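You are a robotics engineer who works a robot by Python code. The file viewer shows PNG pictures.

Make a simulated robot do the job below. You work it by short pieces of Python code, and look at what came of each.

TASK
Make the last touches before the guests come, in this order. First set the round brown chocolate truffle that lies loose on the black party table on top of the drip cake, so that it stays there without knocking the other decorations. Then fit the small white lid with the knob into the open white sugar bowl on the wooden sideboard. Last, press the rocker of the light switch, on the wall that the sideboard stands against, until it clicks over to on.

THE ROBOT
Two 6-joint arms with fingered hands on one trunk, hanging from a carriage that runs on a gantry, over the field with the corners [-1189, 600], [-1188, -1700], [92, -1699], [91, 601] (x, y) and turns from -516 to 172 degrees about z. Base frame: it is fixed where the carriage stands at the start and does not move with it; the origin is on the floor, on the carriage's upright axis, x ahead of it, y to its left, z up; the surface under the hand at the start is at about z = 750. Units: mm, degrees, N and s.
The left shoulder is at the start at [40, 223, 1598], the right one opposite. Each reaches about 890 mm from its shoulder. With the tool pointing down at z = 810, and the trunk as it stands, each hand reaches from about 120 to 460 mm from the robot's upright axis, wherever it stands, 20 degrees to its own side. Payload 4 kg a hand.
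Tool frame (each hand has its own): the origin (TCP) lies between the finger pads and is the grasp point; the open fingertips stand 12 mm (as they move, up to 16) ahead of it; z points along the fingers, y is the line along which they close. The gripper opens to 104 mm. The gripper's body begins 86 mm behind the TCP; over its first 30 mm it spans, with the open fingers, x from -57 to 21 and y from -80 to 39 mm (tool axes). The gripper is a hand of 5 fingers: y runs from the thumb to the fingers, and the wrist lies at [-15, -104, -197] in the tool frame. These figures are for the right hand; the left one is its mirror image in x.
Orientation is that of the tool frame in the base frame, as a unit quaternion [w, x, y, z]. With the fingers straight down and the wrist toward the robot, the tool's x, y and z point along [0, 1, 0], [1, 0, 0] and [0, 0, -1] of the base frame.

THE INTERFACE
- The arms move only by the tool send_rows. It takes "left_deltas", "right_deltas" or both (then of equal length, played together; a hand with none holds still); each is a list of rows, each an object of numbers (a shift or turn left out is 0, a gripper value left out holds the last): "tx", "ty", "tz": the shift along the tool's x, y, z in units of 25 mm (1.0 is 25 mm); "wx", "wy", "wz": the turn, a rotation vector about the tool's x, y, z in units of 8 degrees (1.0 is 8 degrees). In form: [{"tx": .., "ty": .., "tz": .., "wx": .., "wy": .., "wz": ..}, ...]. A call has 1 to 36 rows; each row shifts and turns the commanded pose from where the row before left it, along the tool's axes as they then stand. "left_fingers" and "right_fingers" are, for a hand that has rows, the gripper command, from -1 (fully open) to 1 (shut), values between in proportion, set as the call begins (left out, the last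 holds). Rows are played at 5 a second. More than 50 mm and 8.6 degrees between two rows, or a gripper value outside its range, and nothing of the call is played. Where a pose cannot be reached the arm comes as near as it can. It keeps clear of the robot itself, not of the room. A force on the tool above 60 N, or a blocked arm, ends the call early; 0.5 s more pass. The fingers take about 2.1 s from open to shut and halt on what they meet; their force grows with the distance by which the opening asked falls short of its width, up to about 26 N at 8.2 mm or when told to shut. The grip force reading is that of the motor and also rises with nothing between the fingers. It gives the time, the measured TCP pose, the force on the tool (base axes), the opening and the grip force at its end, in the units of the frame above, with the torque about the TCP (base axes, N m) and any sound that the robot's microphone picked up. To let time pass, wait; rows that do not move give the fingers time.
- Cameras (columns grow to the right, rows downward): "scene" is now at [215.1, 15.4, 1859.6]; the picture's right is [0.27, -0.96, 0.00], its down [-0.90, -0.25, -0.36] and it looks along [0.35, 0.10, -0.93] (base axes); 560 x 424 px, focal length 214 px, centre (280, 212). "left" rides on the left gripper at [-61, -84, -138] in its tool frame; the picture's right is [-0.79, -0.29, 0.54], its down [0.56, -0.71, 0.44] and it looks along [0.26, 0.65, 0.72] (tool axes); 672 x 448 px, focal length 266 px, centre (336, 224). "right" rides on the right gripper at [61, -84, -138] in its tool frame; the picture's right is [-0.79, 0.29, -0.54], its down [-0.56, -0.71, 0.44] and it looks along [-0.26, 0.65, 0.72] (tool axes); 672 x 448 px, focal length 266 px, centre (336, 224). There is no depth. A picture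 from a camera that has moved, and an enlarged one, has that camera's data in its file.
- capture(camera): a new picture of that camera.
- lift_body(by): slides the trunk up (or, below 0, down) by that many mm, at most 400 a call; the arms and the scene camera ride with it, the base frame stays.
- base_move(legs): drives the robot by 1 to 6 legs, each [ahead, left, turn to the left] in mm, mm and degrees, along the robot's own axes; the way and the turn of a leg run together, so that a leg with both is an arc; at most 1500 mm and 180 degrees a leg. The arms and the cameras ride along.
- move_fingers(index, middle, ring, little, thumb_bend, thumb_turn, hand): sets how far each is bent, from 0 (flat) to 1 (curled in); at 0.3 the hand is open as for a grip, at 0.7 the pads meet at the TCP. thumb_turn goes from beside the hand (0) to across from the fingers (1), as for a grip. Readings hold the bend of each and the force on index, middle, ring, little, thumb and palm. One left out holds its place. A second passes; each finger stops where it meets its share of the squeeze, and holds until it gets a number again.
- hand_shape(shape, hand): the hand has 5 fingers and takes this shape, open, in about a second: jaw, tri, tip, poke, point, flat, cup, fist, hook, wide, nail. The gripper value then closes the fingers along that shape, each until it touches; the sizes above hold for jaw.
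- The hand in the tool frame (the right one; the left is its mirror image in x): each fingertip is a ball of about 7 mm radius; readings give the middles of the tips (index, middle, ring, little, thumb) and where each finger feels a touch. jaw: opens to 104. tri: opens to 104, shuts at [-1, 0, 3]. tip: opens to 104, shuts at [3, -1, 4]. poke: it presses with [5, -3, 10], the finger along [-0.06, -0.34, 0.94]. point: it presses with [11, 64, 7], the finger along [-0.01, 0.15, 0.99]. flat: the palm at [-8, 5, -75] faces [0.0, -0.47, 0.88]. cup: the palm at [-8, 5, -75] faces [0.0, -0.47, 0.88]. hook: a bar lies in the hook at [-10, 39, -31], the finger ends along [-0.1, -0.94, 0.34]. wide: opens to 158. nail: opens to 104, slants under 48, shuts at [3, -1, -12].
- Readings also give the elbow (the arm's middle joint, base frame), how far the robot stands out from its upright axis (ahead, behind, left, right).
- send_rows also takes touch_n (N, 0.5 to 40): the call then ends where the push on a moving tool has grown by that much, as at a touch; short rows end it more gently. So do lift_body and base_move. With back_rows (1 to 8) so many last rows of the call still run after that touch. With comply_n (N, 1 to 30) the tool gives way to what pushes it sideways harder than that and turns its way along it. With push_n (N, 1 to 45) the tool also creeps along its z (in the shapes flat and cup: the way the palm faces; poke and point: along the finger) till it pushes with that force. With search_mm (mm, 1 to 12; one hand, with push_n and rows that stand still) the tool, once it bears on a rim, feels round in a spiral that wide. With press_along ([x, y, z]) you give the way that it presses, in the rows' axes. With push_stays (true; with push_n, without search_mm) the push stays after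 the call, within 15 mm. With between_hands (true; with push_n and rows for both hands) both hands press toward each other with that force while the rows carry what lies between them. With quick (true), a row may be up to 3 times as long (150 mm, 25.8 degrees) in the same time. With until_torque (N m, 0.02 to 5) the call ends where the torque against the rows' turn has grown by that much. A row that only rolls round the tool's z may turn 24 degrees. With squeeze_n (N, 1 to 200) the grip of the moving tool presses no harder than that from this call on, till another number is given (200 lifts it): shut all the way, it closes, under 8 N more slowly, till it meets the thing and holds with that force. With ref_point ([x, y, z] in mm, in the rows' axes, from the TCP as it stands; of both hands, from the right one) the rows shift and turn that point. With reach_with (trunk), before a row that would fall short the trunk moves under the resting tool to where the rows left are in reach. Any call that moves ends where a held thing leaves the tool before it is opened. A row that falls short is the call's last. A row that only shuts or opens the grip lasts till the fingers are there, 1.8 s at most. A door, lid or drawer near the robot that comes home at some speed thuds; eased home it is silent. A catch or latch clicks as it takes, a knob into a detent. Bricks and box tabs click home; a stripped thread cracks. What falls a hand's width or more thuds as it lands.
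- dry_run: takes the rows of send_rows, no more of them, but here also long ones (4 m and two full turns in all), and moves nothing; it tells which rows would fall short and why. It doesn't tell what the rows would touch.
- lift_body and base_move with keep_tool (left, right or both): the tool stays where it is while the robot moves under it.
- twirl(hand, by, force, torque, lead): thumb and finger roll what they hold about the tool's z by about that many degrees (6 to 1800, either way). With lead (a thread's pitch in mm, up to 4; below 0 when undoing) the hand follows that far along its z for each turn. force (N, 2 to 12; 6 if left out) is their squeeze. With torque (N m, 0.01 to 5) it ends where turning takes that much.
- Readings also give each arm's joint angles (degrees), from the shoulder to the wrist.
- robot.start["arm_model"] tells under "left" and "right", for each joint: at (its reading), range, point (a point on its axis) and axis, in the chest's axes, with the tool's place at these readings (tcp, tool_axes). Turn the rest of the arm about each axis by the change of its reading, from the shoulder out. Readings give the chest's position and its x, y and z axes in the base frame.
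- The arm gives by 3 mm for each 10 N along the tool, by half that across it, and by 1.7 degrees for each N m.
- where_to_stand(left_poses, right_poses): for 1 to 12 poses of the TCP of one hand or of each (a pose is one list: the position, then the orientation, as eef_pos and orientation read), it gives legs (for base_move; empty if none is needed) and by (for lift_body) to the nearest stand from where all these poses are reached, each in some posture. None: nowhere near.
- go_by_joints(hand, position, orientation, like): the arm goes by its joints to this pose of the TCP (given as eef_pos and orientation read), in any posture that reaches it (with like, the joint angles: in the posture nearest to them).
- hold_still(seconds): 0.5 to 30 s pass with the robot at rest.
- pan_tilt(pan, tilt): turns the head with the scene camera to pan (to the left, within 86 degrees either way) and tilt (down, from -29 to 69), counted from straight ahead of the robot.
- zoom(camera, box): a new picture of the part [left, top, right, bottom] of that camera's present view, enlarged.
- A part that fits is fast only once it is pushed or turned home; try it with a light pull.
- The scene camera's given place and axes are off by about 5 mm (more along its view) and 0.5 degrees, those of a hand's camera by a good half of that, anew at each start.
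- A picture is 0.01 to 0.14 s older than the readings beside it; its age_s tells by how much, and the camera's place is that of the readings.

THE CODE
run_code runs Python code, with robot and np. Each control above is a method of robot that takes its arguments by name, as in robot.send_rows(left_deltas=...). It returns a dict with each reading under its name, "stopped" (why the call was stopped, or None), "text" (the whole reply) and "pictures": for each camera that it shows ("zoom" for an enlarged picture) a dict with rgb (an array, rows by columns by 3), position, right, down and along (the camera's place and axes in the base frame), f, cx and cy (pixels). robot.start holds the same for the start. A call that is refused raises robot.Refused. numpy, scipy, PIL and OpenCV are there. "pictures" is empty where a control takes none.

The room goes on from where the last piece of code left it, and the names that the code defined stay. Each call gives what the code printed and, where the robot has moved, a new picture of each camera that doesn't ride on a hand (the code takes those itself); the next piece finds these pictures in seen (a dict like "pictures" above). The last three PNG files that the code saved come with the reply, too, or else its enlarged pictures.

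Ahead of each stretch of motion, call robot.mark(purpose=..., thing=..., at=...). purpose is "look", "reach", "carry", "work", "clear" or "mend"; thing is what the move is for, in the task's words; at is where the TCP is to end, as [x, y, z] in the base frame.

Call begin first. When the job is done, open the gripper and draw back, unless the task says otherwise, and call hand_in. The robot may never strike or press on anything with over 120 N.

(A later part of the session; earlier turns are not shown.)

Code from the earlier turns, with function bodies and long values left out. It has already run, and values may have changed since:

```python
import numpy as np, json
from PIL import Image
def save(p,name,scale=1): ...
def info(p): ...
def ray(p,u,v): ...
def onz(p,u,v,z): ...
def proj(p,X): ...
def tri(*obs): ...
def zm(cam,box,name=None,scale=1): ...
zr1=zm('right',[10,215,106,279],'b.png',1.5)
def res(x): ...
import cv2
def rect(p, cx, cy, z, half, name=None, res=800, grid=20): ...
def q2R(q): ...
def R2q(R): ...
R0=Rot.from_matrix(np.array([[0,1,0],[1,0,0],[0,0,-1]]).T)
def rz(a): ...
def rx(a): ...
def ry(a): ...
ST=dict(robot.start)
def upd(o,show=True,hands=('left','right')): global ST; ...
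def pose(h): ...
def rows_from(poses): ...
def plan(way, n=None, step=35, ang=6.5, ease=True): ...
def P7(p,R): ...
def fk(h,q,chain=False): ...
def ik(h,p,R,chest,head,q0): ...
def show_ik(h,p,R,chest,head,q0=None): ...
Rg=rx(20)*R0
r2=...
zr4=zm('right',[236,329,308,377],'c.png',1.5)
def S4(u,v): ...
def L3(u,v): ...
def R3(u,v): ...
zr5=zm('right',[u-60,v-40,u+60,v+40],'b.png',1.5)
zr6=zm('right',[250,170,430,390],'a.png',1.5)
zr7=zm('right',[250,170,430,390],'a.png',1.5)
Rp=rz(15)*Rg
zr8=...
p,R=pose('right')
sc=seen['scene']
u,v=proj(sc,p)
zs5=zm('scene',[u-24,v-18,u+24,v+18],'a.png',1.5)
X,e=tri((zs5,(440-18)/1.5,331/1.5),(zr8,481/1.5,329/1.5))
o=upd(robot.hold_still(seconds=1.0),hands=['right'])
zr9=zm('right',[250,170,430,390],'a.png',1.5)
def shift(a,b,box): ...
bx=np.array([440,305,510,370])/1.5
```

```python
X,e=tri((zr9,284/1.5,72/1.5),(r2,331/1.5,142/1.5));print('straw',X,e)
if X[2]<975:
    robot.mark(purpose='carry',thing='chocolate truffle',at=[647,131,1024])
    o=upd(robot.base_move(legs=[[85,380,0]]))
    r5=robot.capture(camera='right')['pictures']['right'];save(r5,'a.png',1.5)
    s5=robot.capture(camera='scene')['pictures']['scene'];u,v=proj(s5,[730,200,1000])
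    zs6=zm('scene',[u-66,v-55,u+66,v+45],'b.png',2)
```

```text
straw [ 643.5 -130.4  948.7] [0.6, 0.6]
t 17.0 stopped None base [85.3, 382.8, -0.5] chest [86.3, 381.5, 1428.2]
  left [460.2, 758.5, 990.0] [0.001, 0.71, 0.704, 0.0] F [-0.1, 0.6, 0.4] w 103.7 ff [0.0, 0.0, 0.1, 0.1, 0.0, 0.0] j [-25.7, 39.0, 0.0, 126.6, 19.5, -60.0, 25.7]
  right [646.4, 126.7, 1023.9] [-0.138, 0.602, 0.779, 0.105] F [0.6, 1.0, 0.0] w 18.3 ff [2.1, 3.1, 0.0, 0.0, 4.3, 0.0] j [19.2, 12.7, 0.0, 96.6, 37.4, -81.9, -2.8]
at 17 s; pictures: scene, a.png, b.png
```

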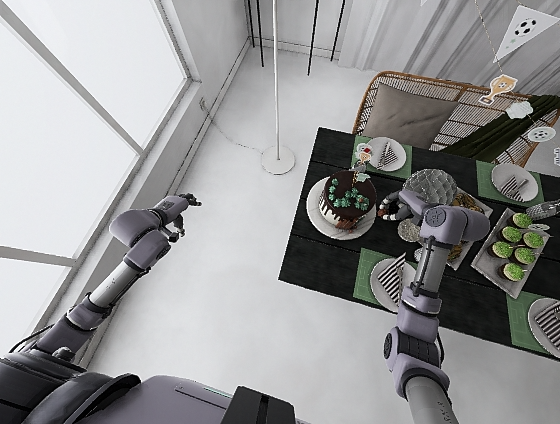

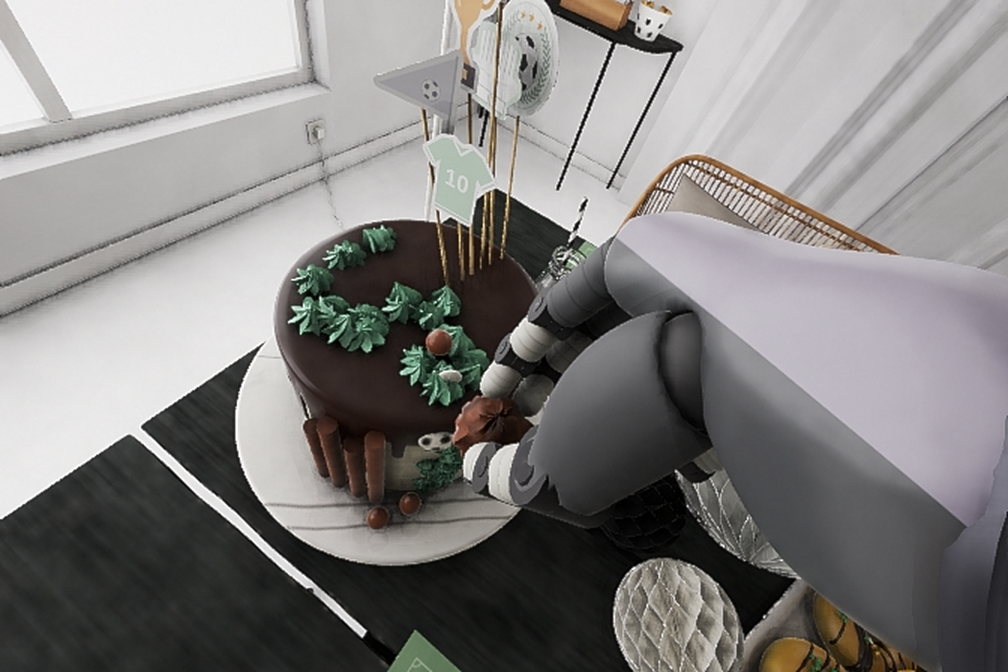

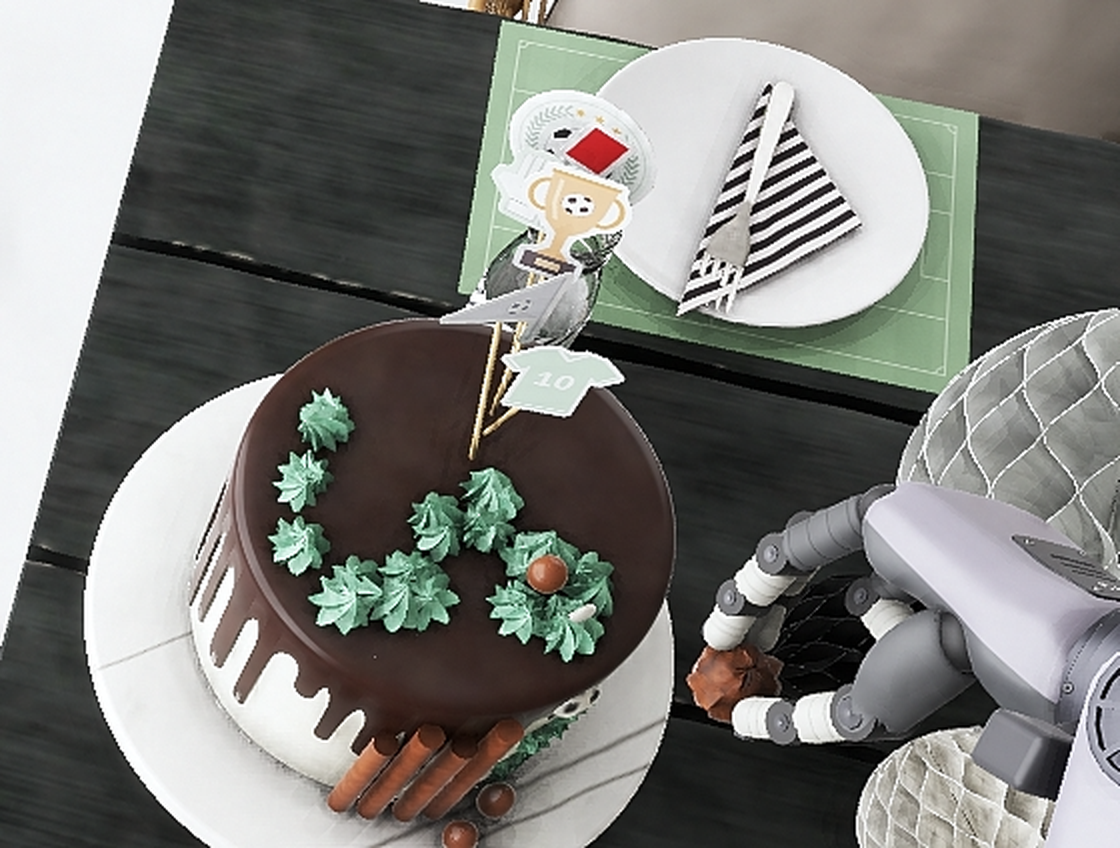

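```python
def S6(u,v): return (zs6,u/2,v/2)
def R5(u,v): return (r5,u/1.5,v/1.5)
print('ball',tri(S6(546,574),R5(438,342)),tri(S6(546,574),R5(438,342),S4(574,516),L3(760,475)))
print('stick base',tri(S6(472,458),R5(446,287),S4(548,426)))
print('far stick base',tri(R5(502,258),S4(602,336)),'top',tri(R5(518,117),S4(560,197)))
print('shirt sleeve',tri(S6(624,378),R5(495,181),S4(579,339)))
print('round card right',tri(R5(557,55),S4(593,180),S6(655,170)))
print('rosette',tri(S6(588,578),S4(624,522)))
rect(zs6,734,230,946,140,'a.png');rect(r5,734,230,946,140,'b.png')
```

```text
ball (array([695.4, 190.5, 968.4]), [0.0, 0.0]) (array([695.2, 190.4, 968.4]), [0.2, 0.1, 1.4, 1.7])
stick base (array([755.6, 225. , 947.7]), [0.7, 1.1, 1.0])
far stick base (array([816.4, 211.9, 948.6]), [0.1, 0.1]) top (array([ 812.2,  229.1, 1062.3]), [0.0, 0.0])
shirt sleeve (array([ 737.4,  198.1, 1061.6]), [0.5, 0.7, 0.5])
round card right (array([ 798.4,  209.2, 1105.7]), [1.3, 5.3, 4.3])
rosette (array([706.2, 168.4, 955.2]), [0.7, 0.7])
at 17 s; pictures: a.png, b.png
```

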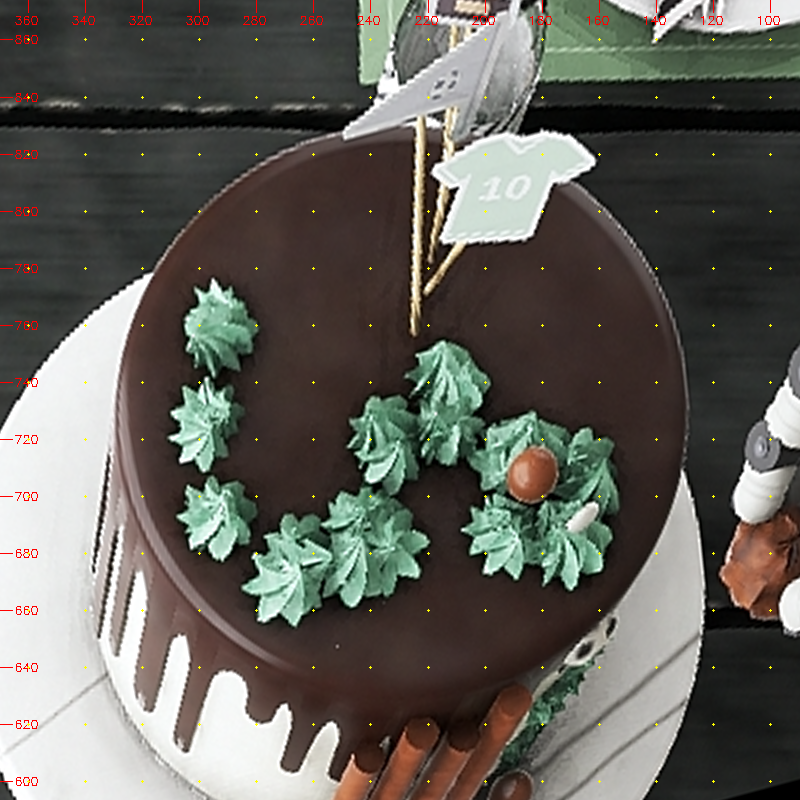

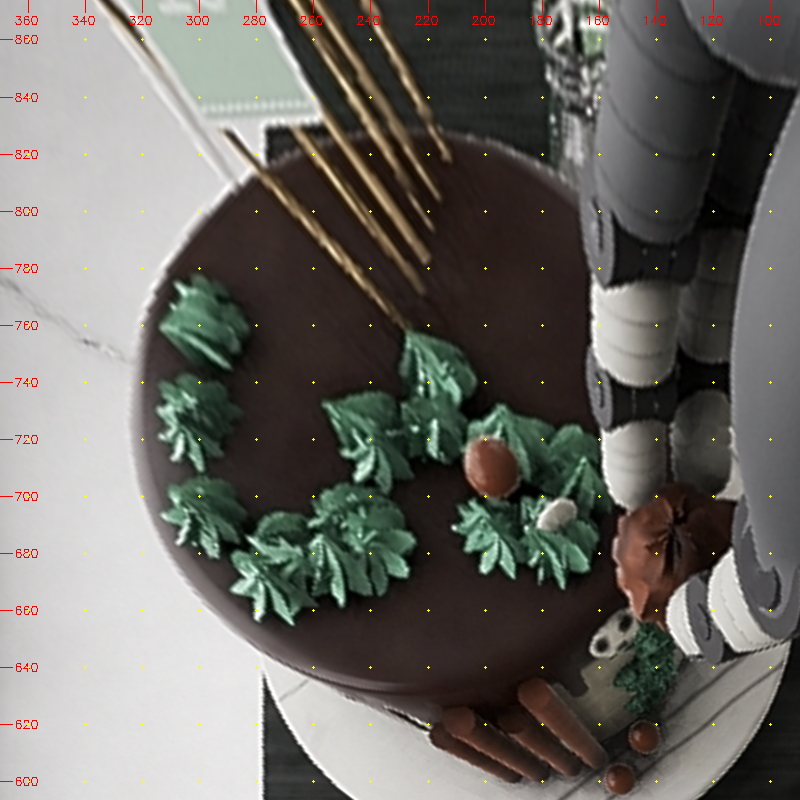

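```python
robot.mark(purpose='carry',thing='chocolate truffle',at=[767,176,974])
w=plan([pose('right'),(np.array([735,158,1017.]),Rp),(np.array([767,176,986.]),Rp)],step=18)
d=robot.dry_run(right_deltas=rows_from(w));print(len(w),d['text'][:100])
if 'every row is in reach' in d['text']:
    o=upd(robot.send_rows(right_deltas=rows_from(w)),hands=['right'])
    r6=robot.capture(camera='right')['pictures']['right'];save(r6,'a.png',1.5)
    u,v=proj(s5,[760,190,990])
    zs7=zm('scene',[u-44,v-33,u+44,v+33],'b.png',2)
```

```text
12 every row is in reach
right fingertips at the last pose, as now bent (base frame): [[778.0, 189.0, 9
t 19.6 stopped None base [85.4, 383.3, -0.5] chest [87.5, 381.9, 1428.8]
  right [768.1, 180.0, 986.2] [-0.139, 0.601, 0.78, 0.104] F [-0.1, -0.8, -0.2] w 18.3 ff [1.9, 3.2, 0.1, 0.0, 4.2, 0.1] j [42.3, 2.6, 0.0, 53.7, 30.4, -65.7, -14.7]
at 20 s; pictures: scene, a.png, b.png
```

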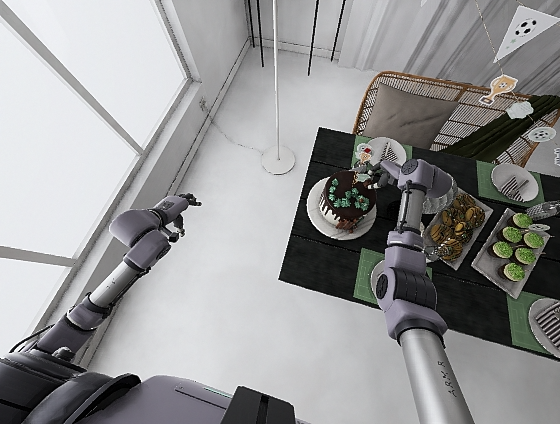

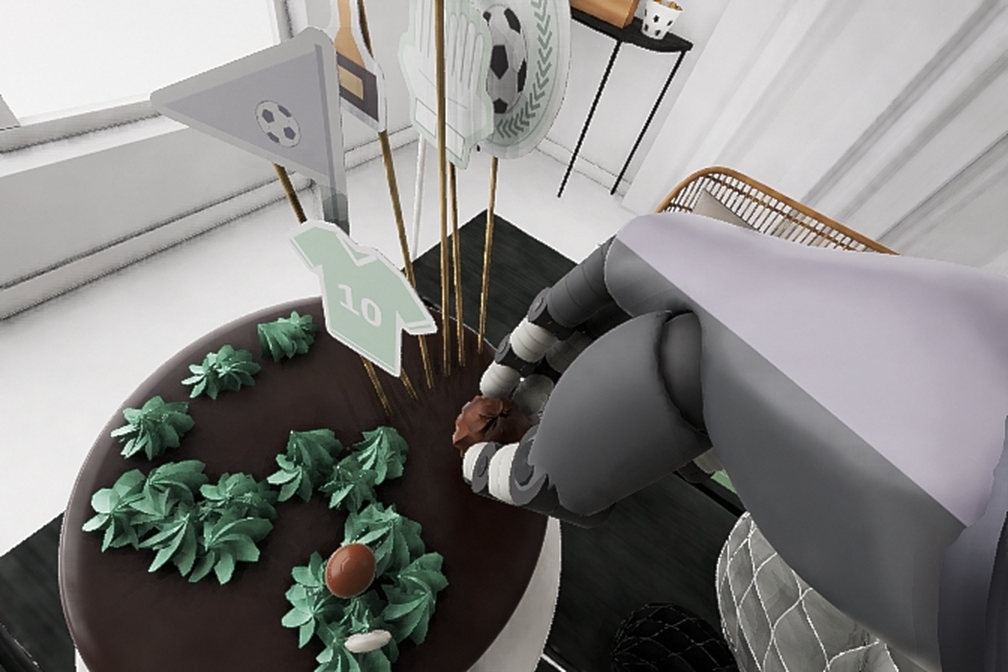

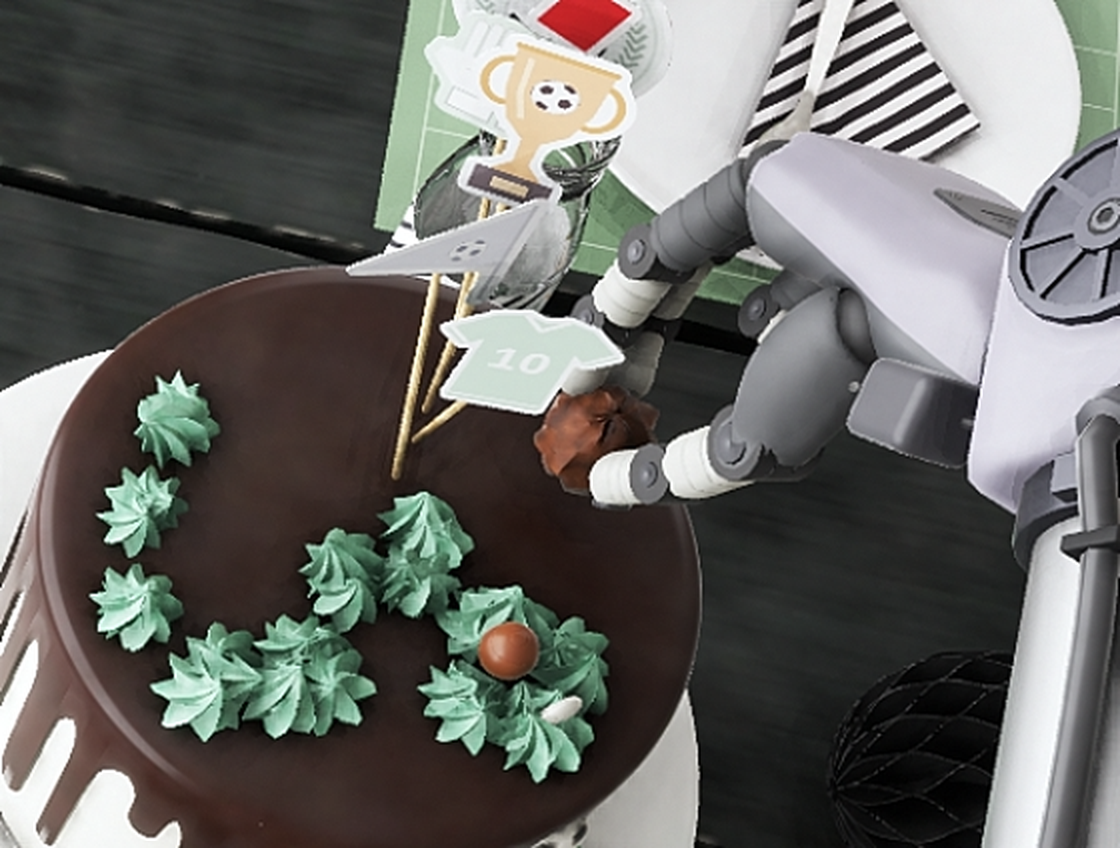

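```python
p,R=pose('right')
print(tri((zs7,596/2,440/2),(r6,491/1.5,431/1.5)))
w=plan([(p,R),(p+np.array([-1,-2,-24.]),R)],n=18,ease=False)
o=upd(robot.send_rows(right_deltas=rows_from(w),touch_n=1.5),hands=['right'])
print(o['right_touch'],o['right_fingertips'])
u,v=proj(s5,[760,190,990])
zs8=zm('scene',[u-44,v-33,u+44,v+33],'b.png',2)
zr10=zm('right',[250,170,430,390],'a.png',1.5)
```

```text
(array([761.8, 178.2, 983.9]), [0.1, 0.1])
t 22.7 stopped stopped in row 13 (right hand): the force on the tool changed by as much as was asked; the commanded pose now lies on the row's line, as far along as the tool got base [85.4, 383.3, -0.5] chest [87.5, 381.9, 1428.8]
  right [766.3, 176.4, 972.0] [-0.139, 0.599, 0.782, 0.103] F [0.0, 0.2, 2.1] w 17.9 ff [2.2, 3.0, 0.1, 0.1, 4.5, 0.1] j [42.3, 2.9, 0.0, 51.2, 31.5, -63.8, -16.8]
[[2.2, 11.3, 7.7], [-8.7, 11.2, 5.1], None, None, [-2.9, -15.4, 5.4]] [[7.4, 13.5, 4.0], [-9.8, 15.5, 4.5], [-25.9, -5.3, -65.1], [-42.7, -7.6, -69.8], [0.5, -20.0, 2.7]]
at 23 s; pictures: scene, b.png, a.png
```

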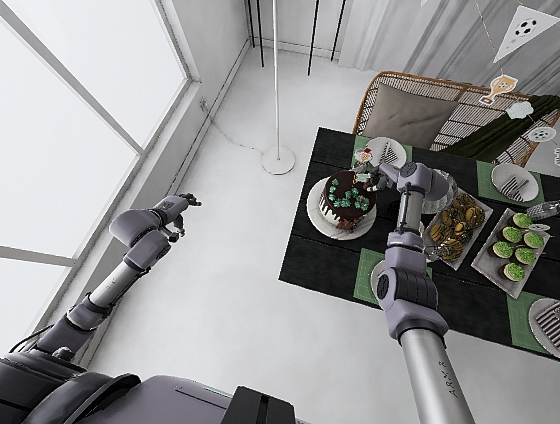

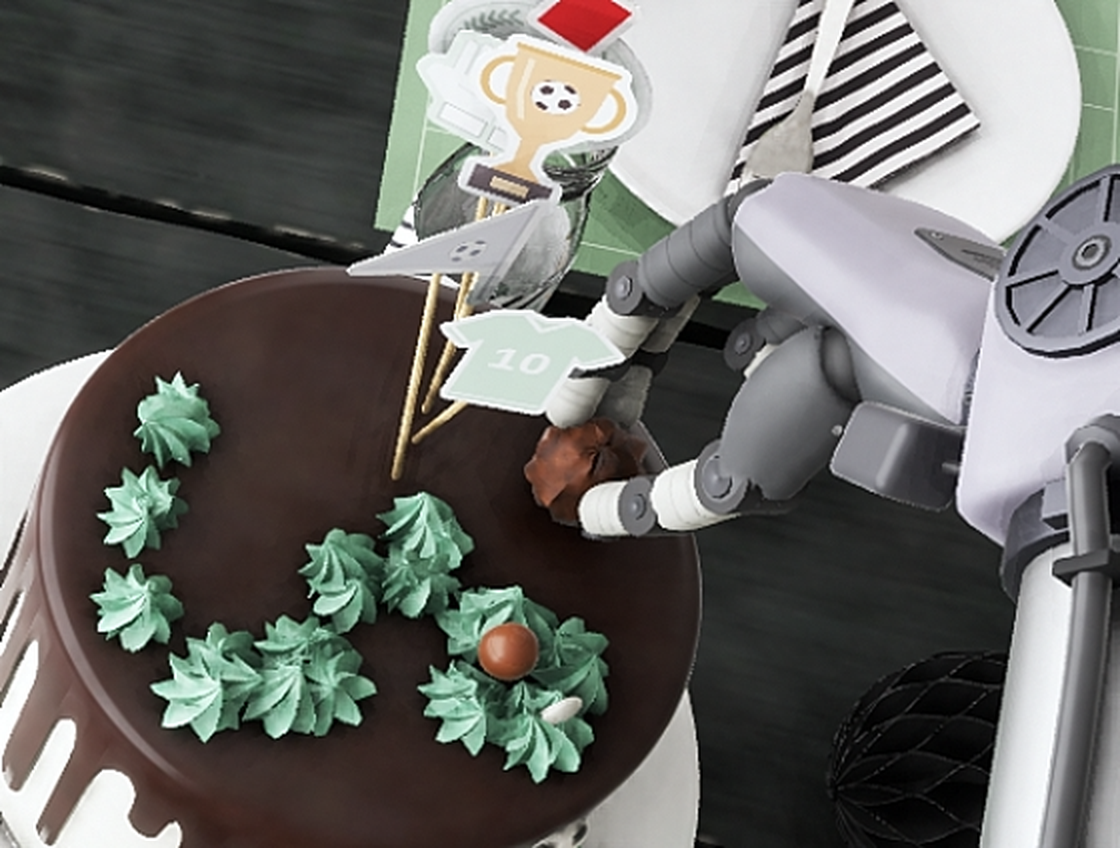

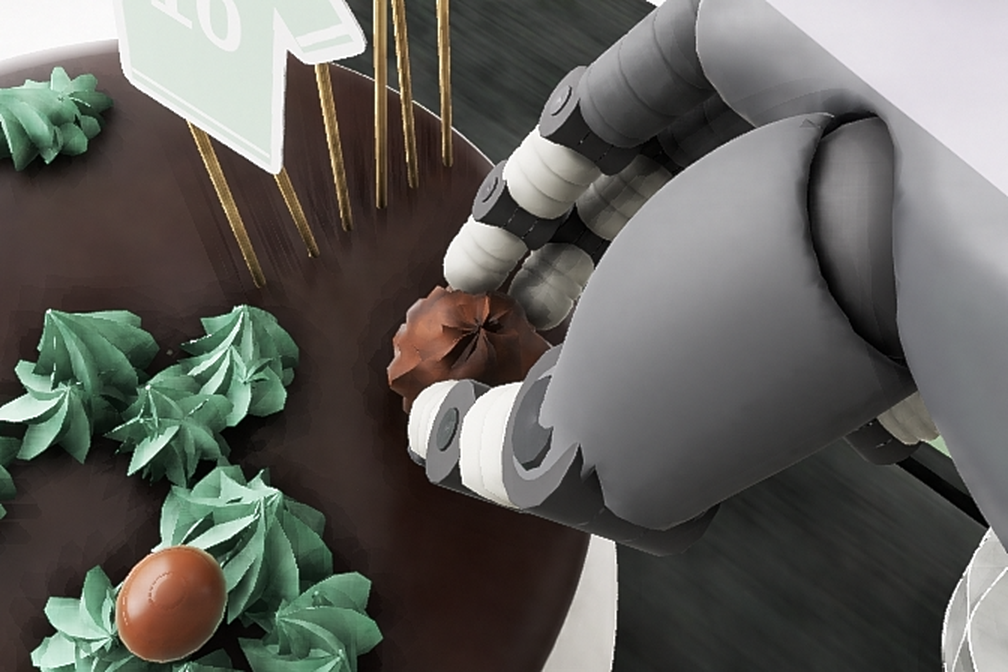

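```python
robot.mark(purpose='clear',thing='chocolate truffle',at=[700,110,1070])
o=upd(robot.send_rows(right_deltas=[{},{},{}],right_fingers=0.15),hands=['right'])
print(o['right_touch'],o['right_fingertips'])
zs9=zm('scene',[u-44,v-33,u+44,v+33],'b.png',2)
zr11=zm('right',[250,170,430,390],'a.png',1.5)
```

```text
t 24.9 stopped None base [85.4, 383.3, -0.5] chest [87.5, 381.9, 1428.8]
  right [766.3, 176.4, 971.9] [-0.139, 0.599, 0.782, 0.103] F [-0.8, -0.3, 0.0] w 42.9 ff [0.0, 0.0, 0.1, 0.0, 0.0, 0.1] j [42.3, 2.9, 0.0, 51.1, 31.5, -63.8, -16.8]
Traceback (most recent call last):
  File "code24", line 4, in <module>
    print(o['right_touch'],o['right_fingertips'])
          ~^^^^^^^^^^^^^^^
KeyError: 'right_touch'
at 25 s; pictures: scene
```

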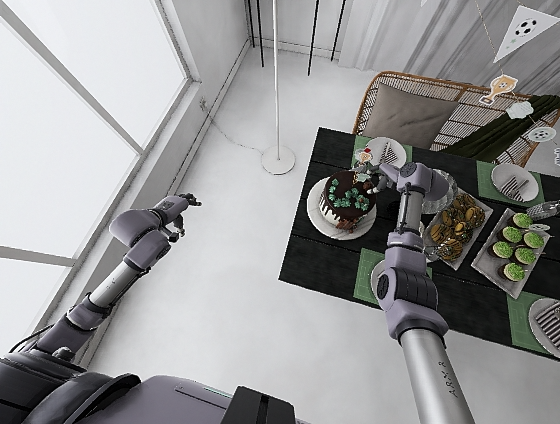

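```python
zs9=zm('scene',[u-44,v-33,u+44,v+33],'b.png',2)
zr11=zm('right',[250,170,430,390],'a.png',1.5)
```

```text
at 25 s; pictures: b.png, a.png
```

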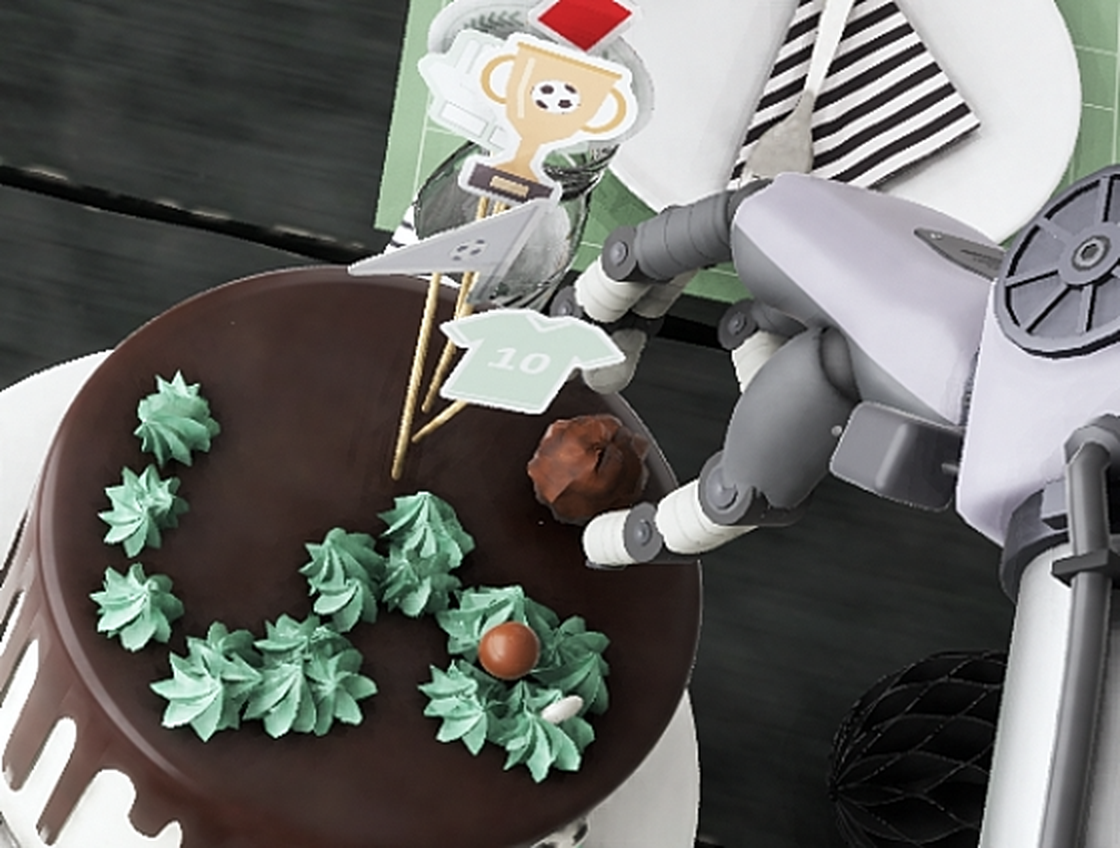

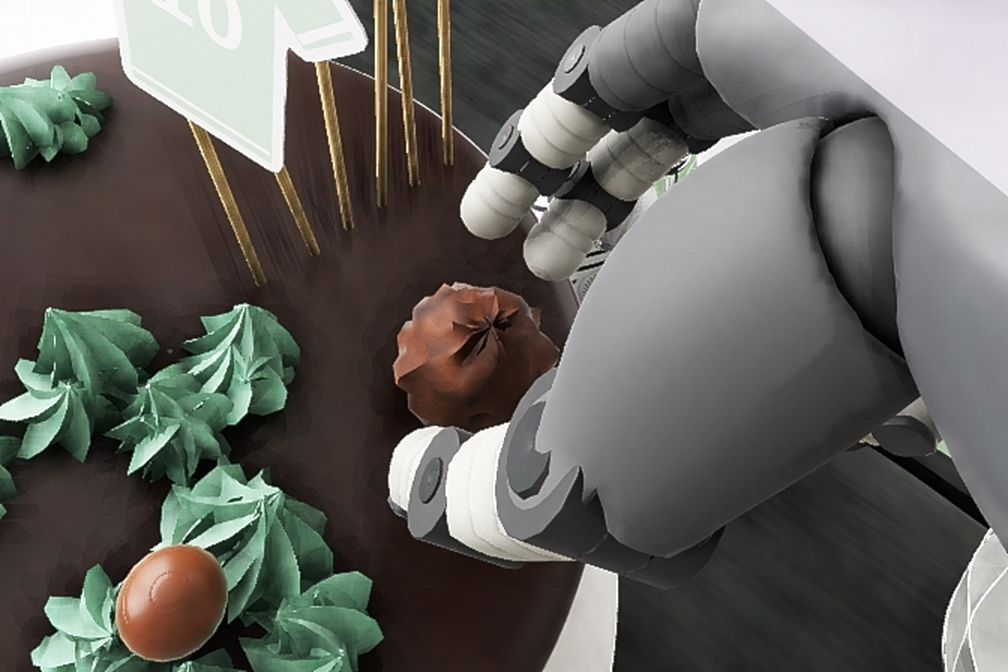

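```python
uu,vv=proj(s5,[730,200,1000])
zs10=zm('scene',[uu-66,vv-55,uu+66,vv+45])
A=np.hstack([zs6['rgb'][20:240,200:380],zs10['rgb'][20:240,200:380]])
Image.fromarray(A.astype('uint8')).resize((1260,770),Image.LANCZOS).save('a.png')
r7=robot.capture(camera='right')['pictures']['right'];save(r7,'b.png',1.5)
for nm,X in (('far stick top',[812.2,229.1,1062.3]),('card right',[798.4,209.2,1105.7]),('flag ball',[741.5,246.7,1085.1])): print(nm,(proj(r6,X)*1.5).round(),(proj(r7,X)*1.5).round())
```

```text
far stick top [496. 158.] [506. 113.]
card right [571.  50.] [592. -27.]
flag ball [282. 124.] [273.  40.]
at 25 s; pictures: a.png, b.png
```

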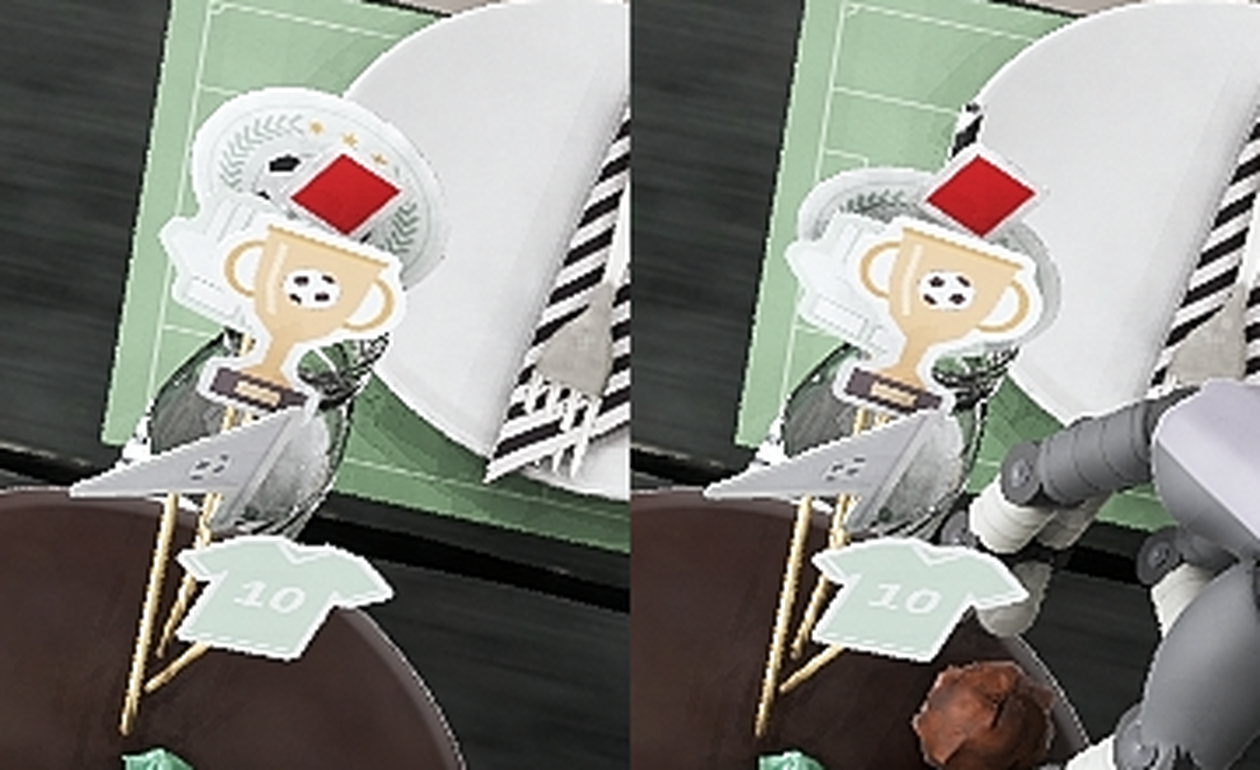

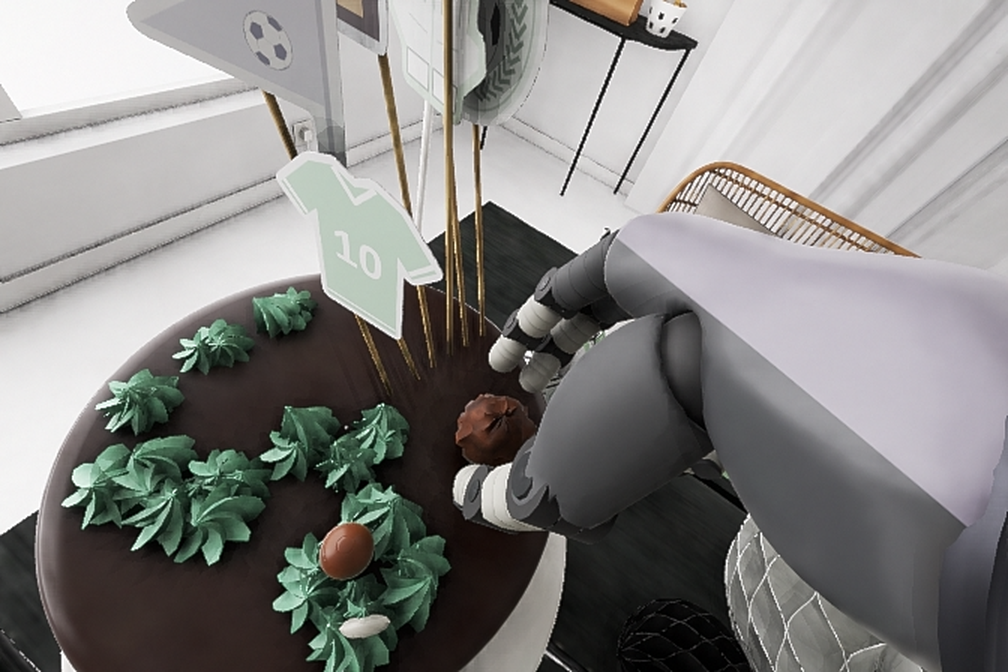

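```python
p,R=pose('right')
park=np.array([470,40,1050.])
robot.mark(purpose='clear',thing='chocolate truffle',at=park.tolist())
w=plan([(p,R),(p+np.array([0,-16,34.]),R),(np.array([735,110,1045.]),R),(park,R0)],step=30)
d=robot.dry_run(right_deltas=rows_from(w));print(len(w),d['text'][:200]); print([x[0].round().tolist() for x in w[:8]])
if 'every row is in reach' in d['text']:
    o=upd(robot.send_rows(right_deltas=rows_from(w)),hands=['right'])
    zs11=zm('scene',[uu-66,vv-55,uu+66,vv+45],'b.png',2)
    r8=robot.capture(camera='right')['pictures']['right'];u,v=proj(r8,[740,220,1030]);print(u,v)
    zr12=zm('right',[max(0,u-150),max(0,v-100),max(0,u-150)+300,max(0,v-100)+200],'a.png',1.5)
```

```text
18 every row is in reach
right fingertips at the last pose, as now bent (base frame): [[498.0, 49.0, 1045.0], [498.0, 31.0, 1045.0], [462.0, 15.0, 1105.0], [459.0, -1.0, 1111.0], [439.0, 41.0, 1046.0]]
[[766.0, 176.0, 972.0], [766.0, 174.0, 980.0], [766.0, 167.0, 996.0], [765.0, 153.0, 1014.0], [755.0, 133.0, 1032.0], [740.0, 114.0, 1044.0], [724.0, 103.0, 1046.0], [707.0, 92.0, 1047.0]]
t 28.8 stopped None base [85.4, 383.3, -0.5] chest [87.5, 381.9, 1428.8]
  right [468.3, 40.9, 1049.8] [0.001, 0.707, 0.707, 0.004] F [-0.3, 0.4, 0.6] w 42.9 ff [0.0, 0.0, 0.0, 0.0, 0.0, 0.0] j [-16.7, 30.2, 0.0, 135.7, 18.0, -78.2, 21.2]
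272.09543468474675 12.757856369534949
at 29 s; pictures: scene, b.png, a.png
```

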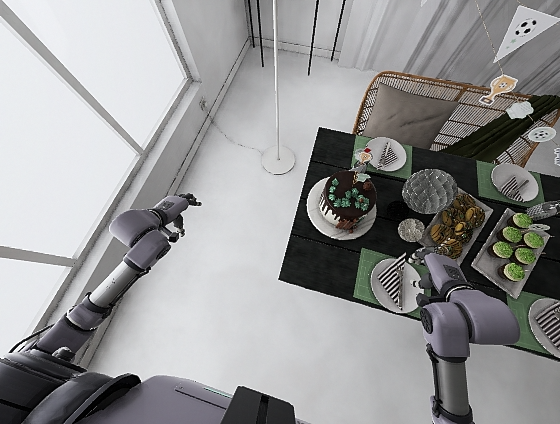

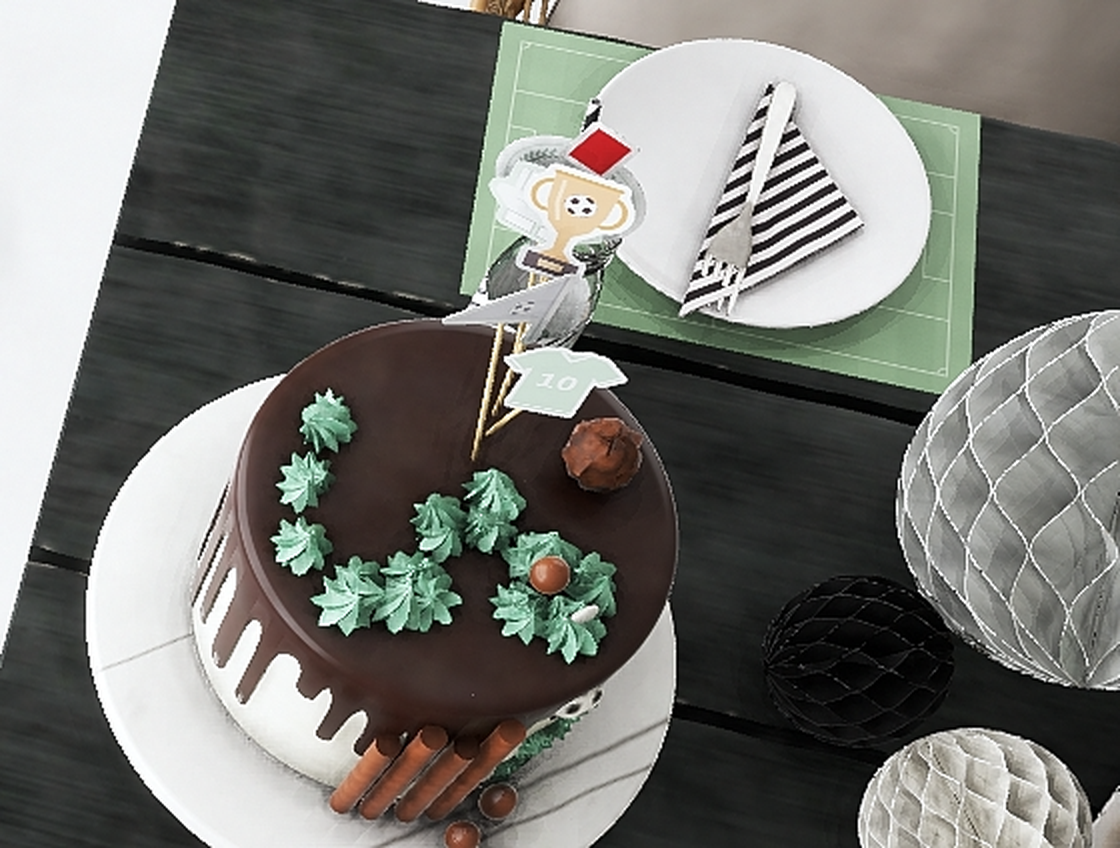

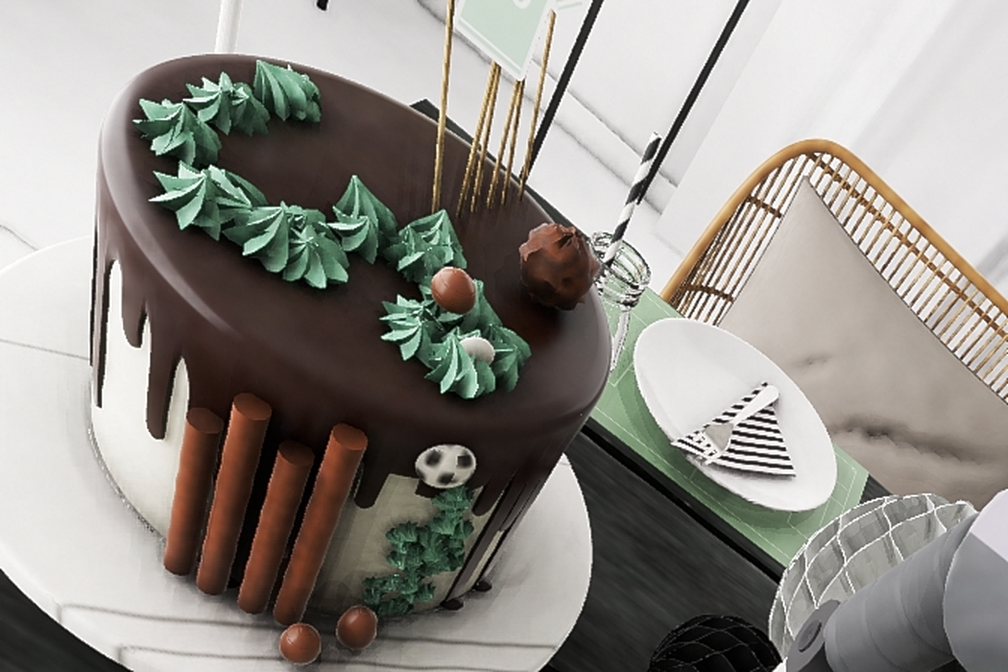

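```python
robot.mark(purpose='look',thing='wooden sideboard',at=ST['right_eef_pos'])
o=upd(robot.pan_tilt(pan=-86,tilt=25),False)
s6=robot.capture(camera='scene')['pictures']['scene'];print(info(s6));save(s6,'a.png',2)
```

```text
{'position': [252.2, 285.5, 1751.2], 'right': [-0.9981, -0.0613, 0.0], 'down': [-0.0259, 0.4218, -0.9063], 'along': [0.0555, -0.9046, -0.4226], 'f': 213.8, 'cx': 280.0, 'cy': 212.0, 'age_s': 0.04, 'rgb': (424, 560, 3)}
at 31 s; pictures: scene, a.png
```

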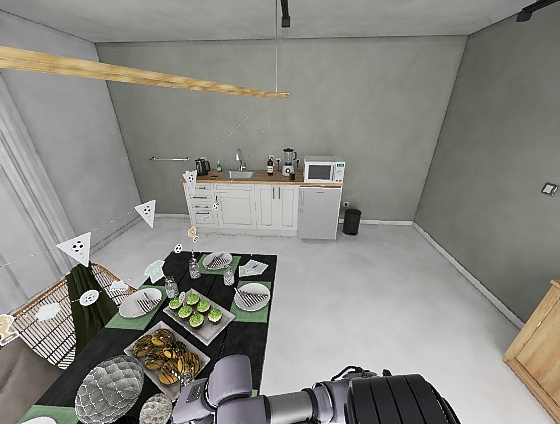

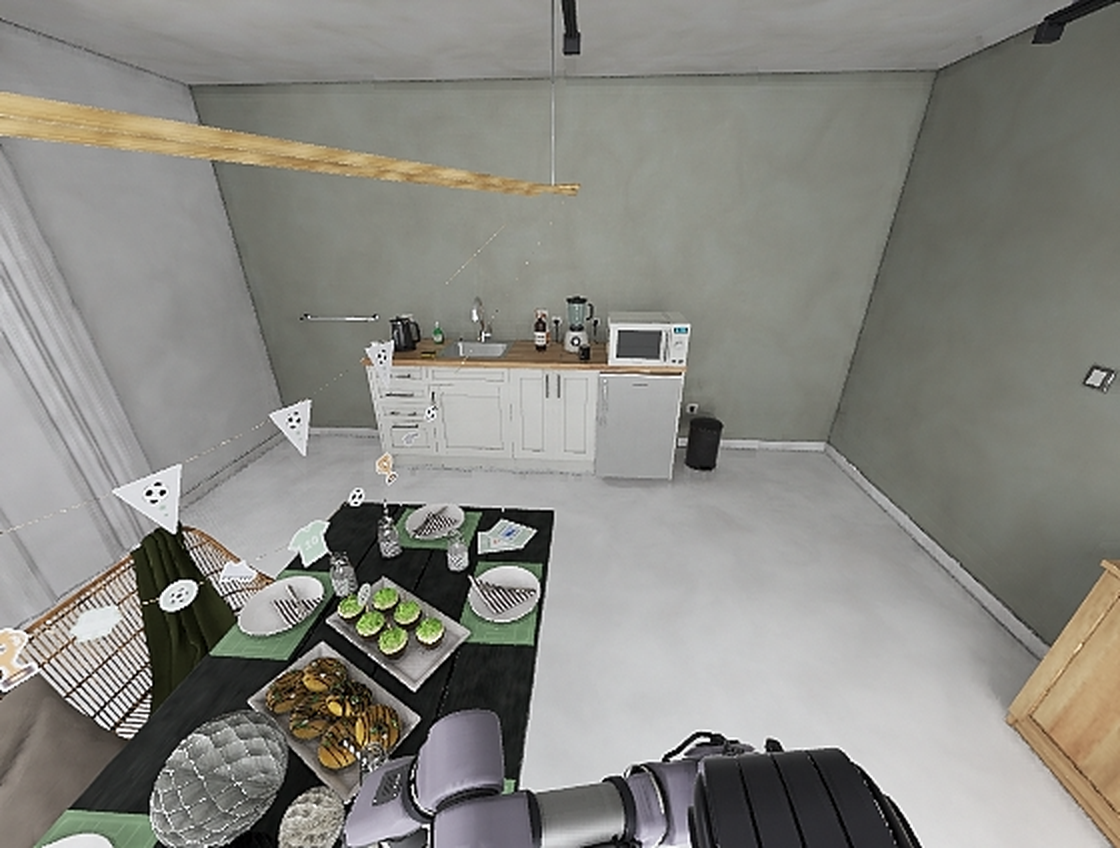

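```python
for uv in [(826,452),(930,550),(1035,652)]: print('wall foot',onz(s6,uv[0]/2,uv[1]/2,0).round())
for uv in [(1010,724),(1115,845)]: print('sideboard foot',onz(s6,uv[0]/2,uv[1]/2,0).round())
def onx(p,u,v,x):
    o,d=ray(p,u,v); return o+d*(x-o[0])/d[0]
for x in (-1900,-2000,-2100): print('switch',onx(s6,1098/2,378/2,x).round())
zs12=zm('scene',[470,160,560,424],'a.png',2)
zs13=zm('scene',[528,175,560,200],'b.png',1.5)
```

```text
wall foot [-1808. -3040.     0.]
wall foot [-1819. -1831.     0.]
wall foot [-1811. -1160.     0.]
sideboard foot [-1424.  -828.     0.]
sideboard foot [-1433.  -472.     0.]
switch [-1900. -1560.  1167.]
switch [-2000. -1646.  1140.]
switch [-2100. -1732.  1113.]
at 31 s; pictures: a.png, b.png
```

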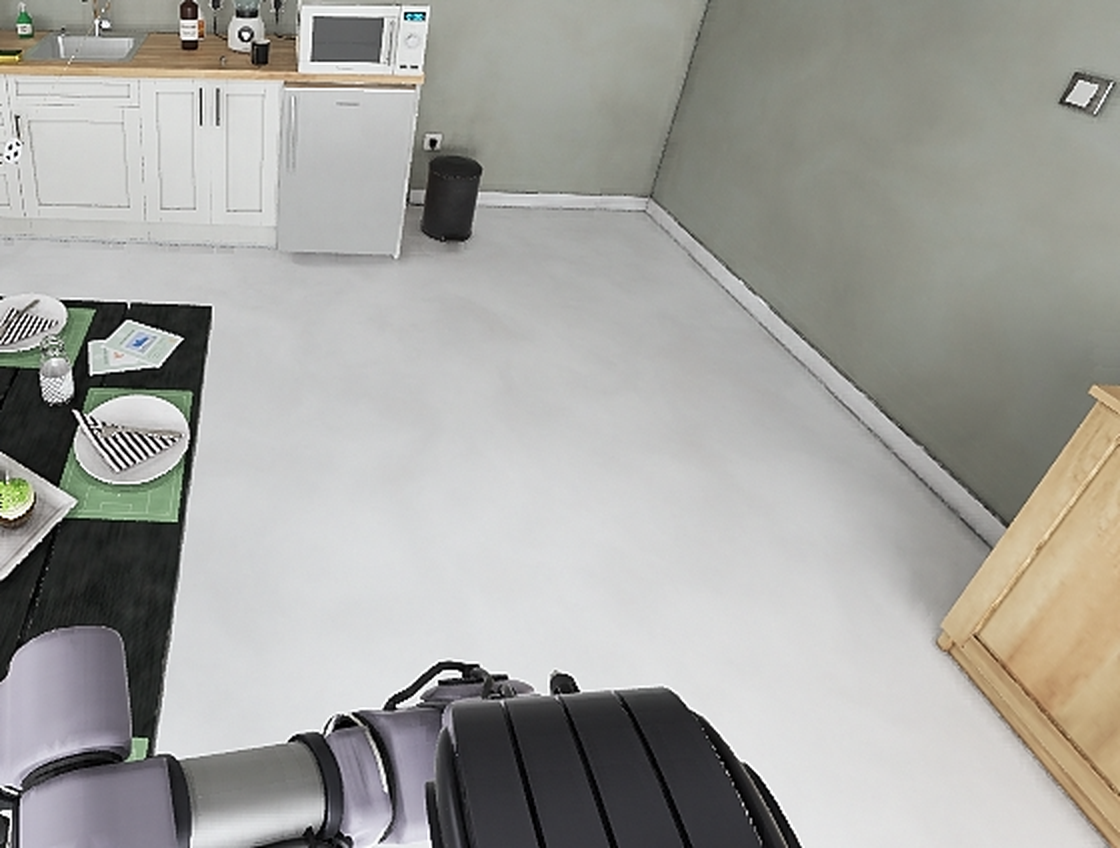

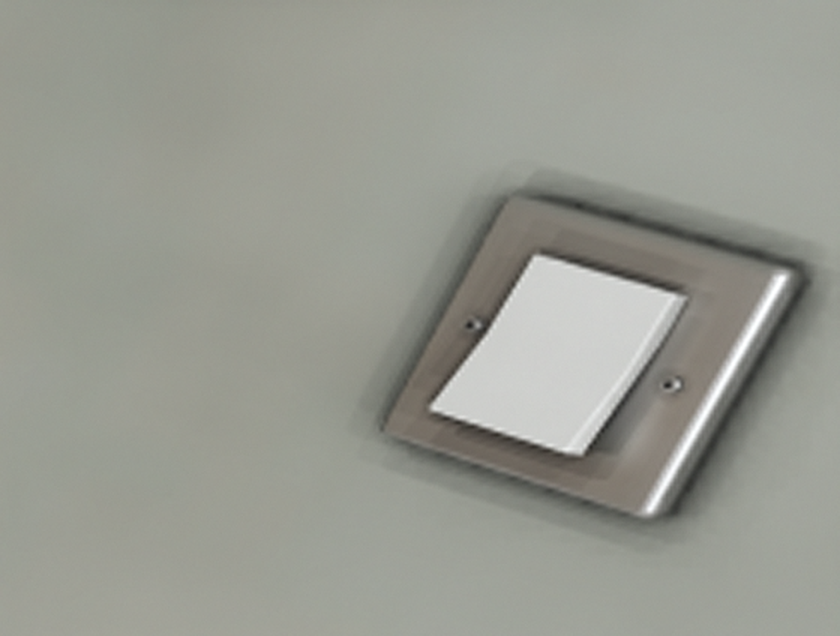

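```python
def legs_to(pts):
    x,y,h=ST['robot x, y, heading']; L=[]
    for X,Y,H in pts:
        D=rz(-h).apply([X-x,Y-y,0])[:2]; th=np.radians(H-h)
        if abs(th)>1e-3:
            V=np.array([[np.sin(th),-(1-np.cos(th))],[1-np.cos(th),np.sin(th)]])/th; D=np.linalg.solve(V,D)
        L.append([round(float(D[0]),1),round(float(D[1]),1),round(float(H-h),1)]); x,y,h=X,Y,H
    return L
L=legs_to([(-250,260,-20),(-520,130,-90)]);print(L)
robot.mark(purpose='reach',thing='small white lid with the knob',at=[-860,-250,1050])
o=upd(robot.base_move(legs=L))
s7=robot.capture(camera='scene')['pictures']['scene'];print(info(s7));save(s7,'a.png',2)
```

```text
[[-309.6, -181.9, -19.5], [-51.5, -315.0, -70.0]]
t 36.5 stopped None base [-514.5, 124.5, -89.1] chest [-511.8, 124.8, 1428.1]
  left [-127.3, -239.9, 991.3] [0.0, 1.0, 0.006, 0.0] F [-0.1, -0.5, -0.5] w 103.7 ff [0.1, 0.0, 0.1, 0.1, 0.1, 0.0] j [-25.7, 38.9, 0.0, 126.6, 19.5, -60.0, 25.7]
  right [-844.3, -263.5, 1048.2] [0.003, 1.0, 0.01, 0.002] F [0.5, -0.4, 0.0] w 43.1 ff [0.1, 0.0, 0.1, 0.1, 0.0, 0.0] j [-16.5, 30.2, 0.0, 135.6, 18.1, -78.2, 21.2]
{'position': [-604.8, -42.3, 1751.2], 'right': [-0.0818, 0.9967, 0.0001], 'down': [0.4212, 0.0346, -0.9063], 'along': [-0.9033, -0.0741, -0.4227], 'f': 213.8, 'cx': 280.0, 'cy': 212.0, 'age_s': 0.034, 'rgb': (424, 560, 3)}
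at 36 s; pictures: scene, a.png
```

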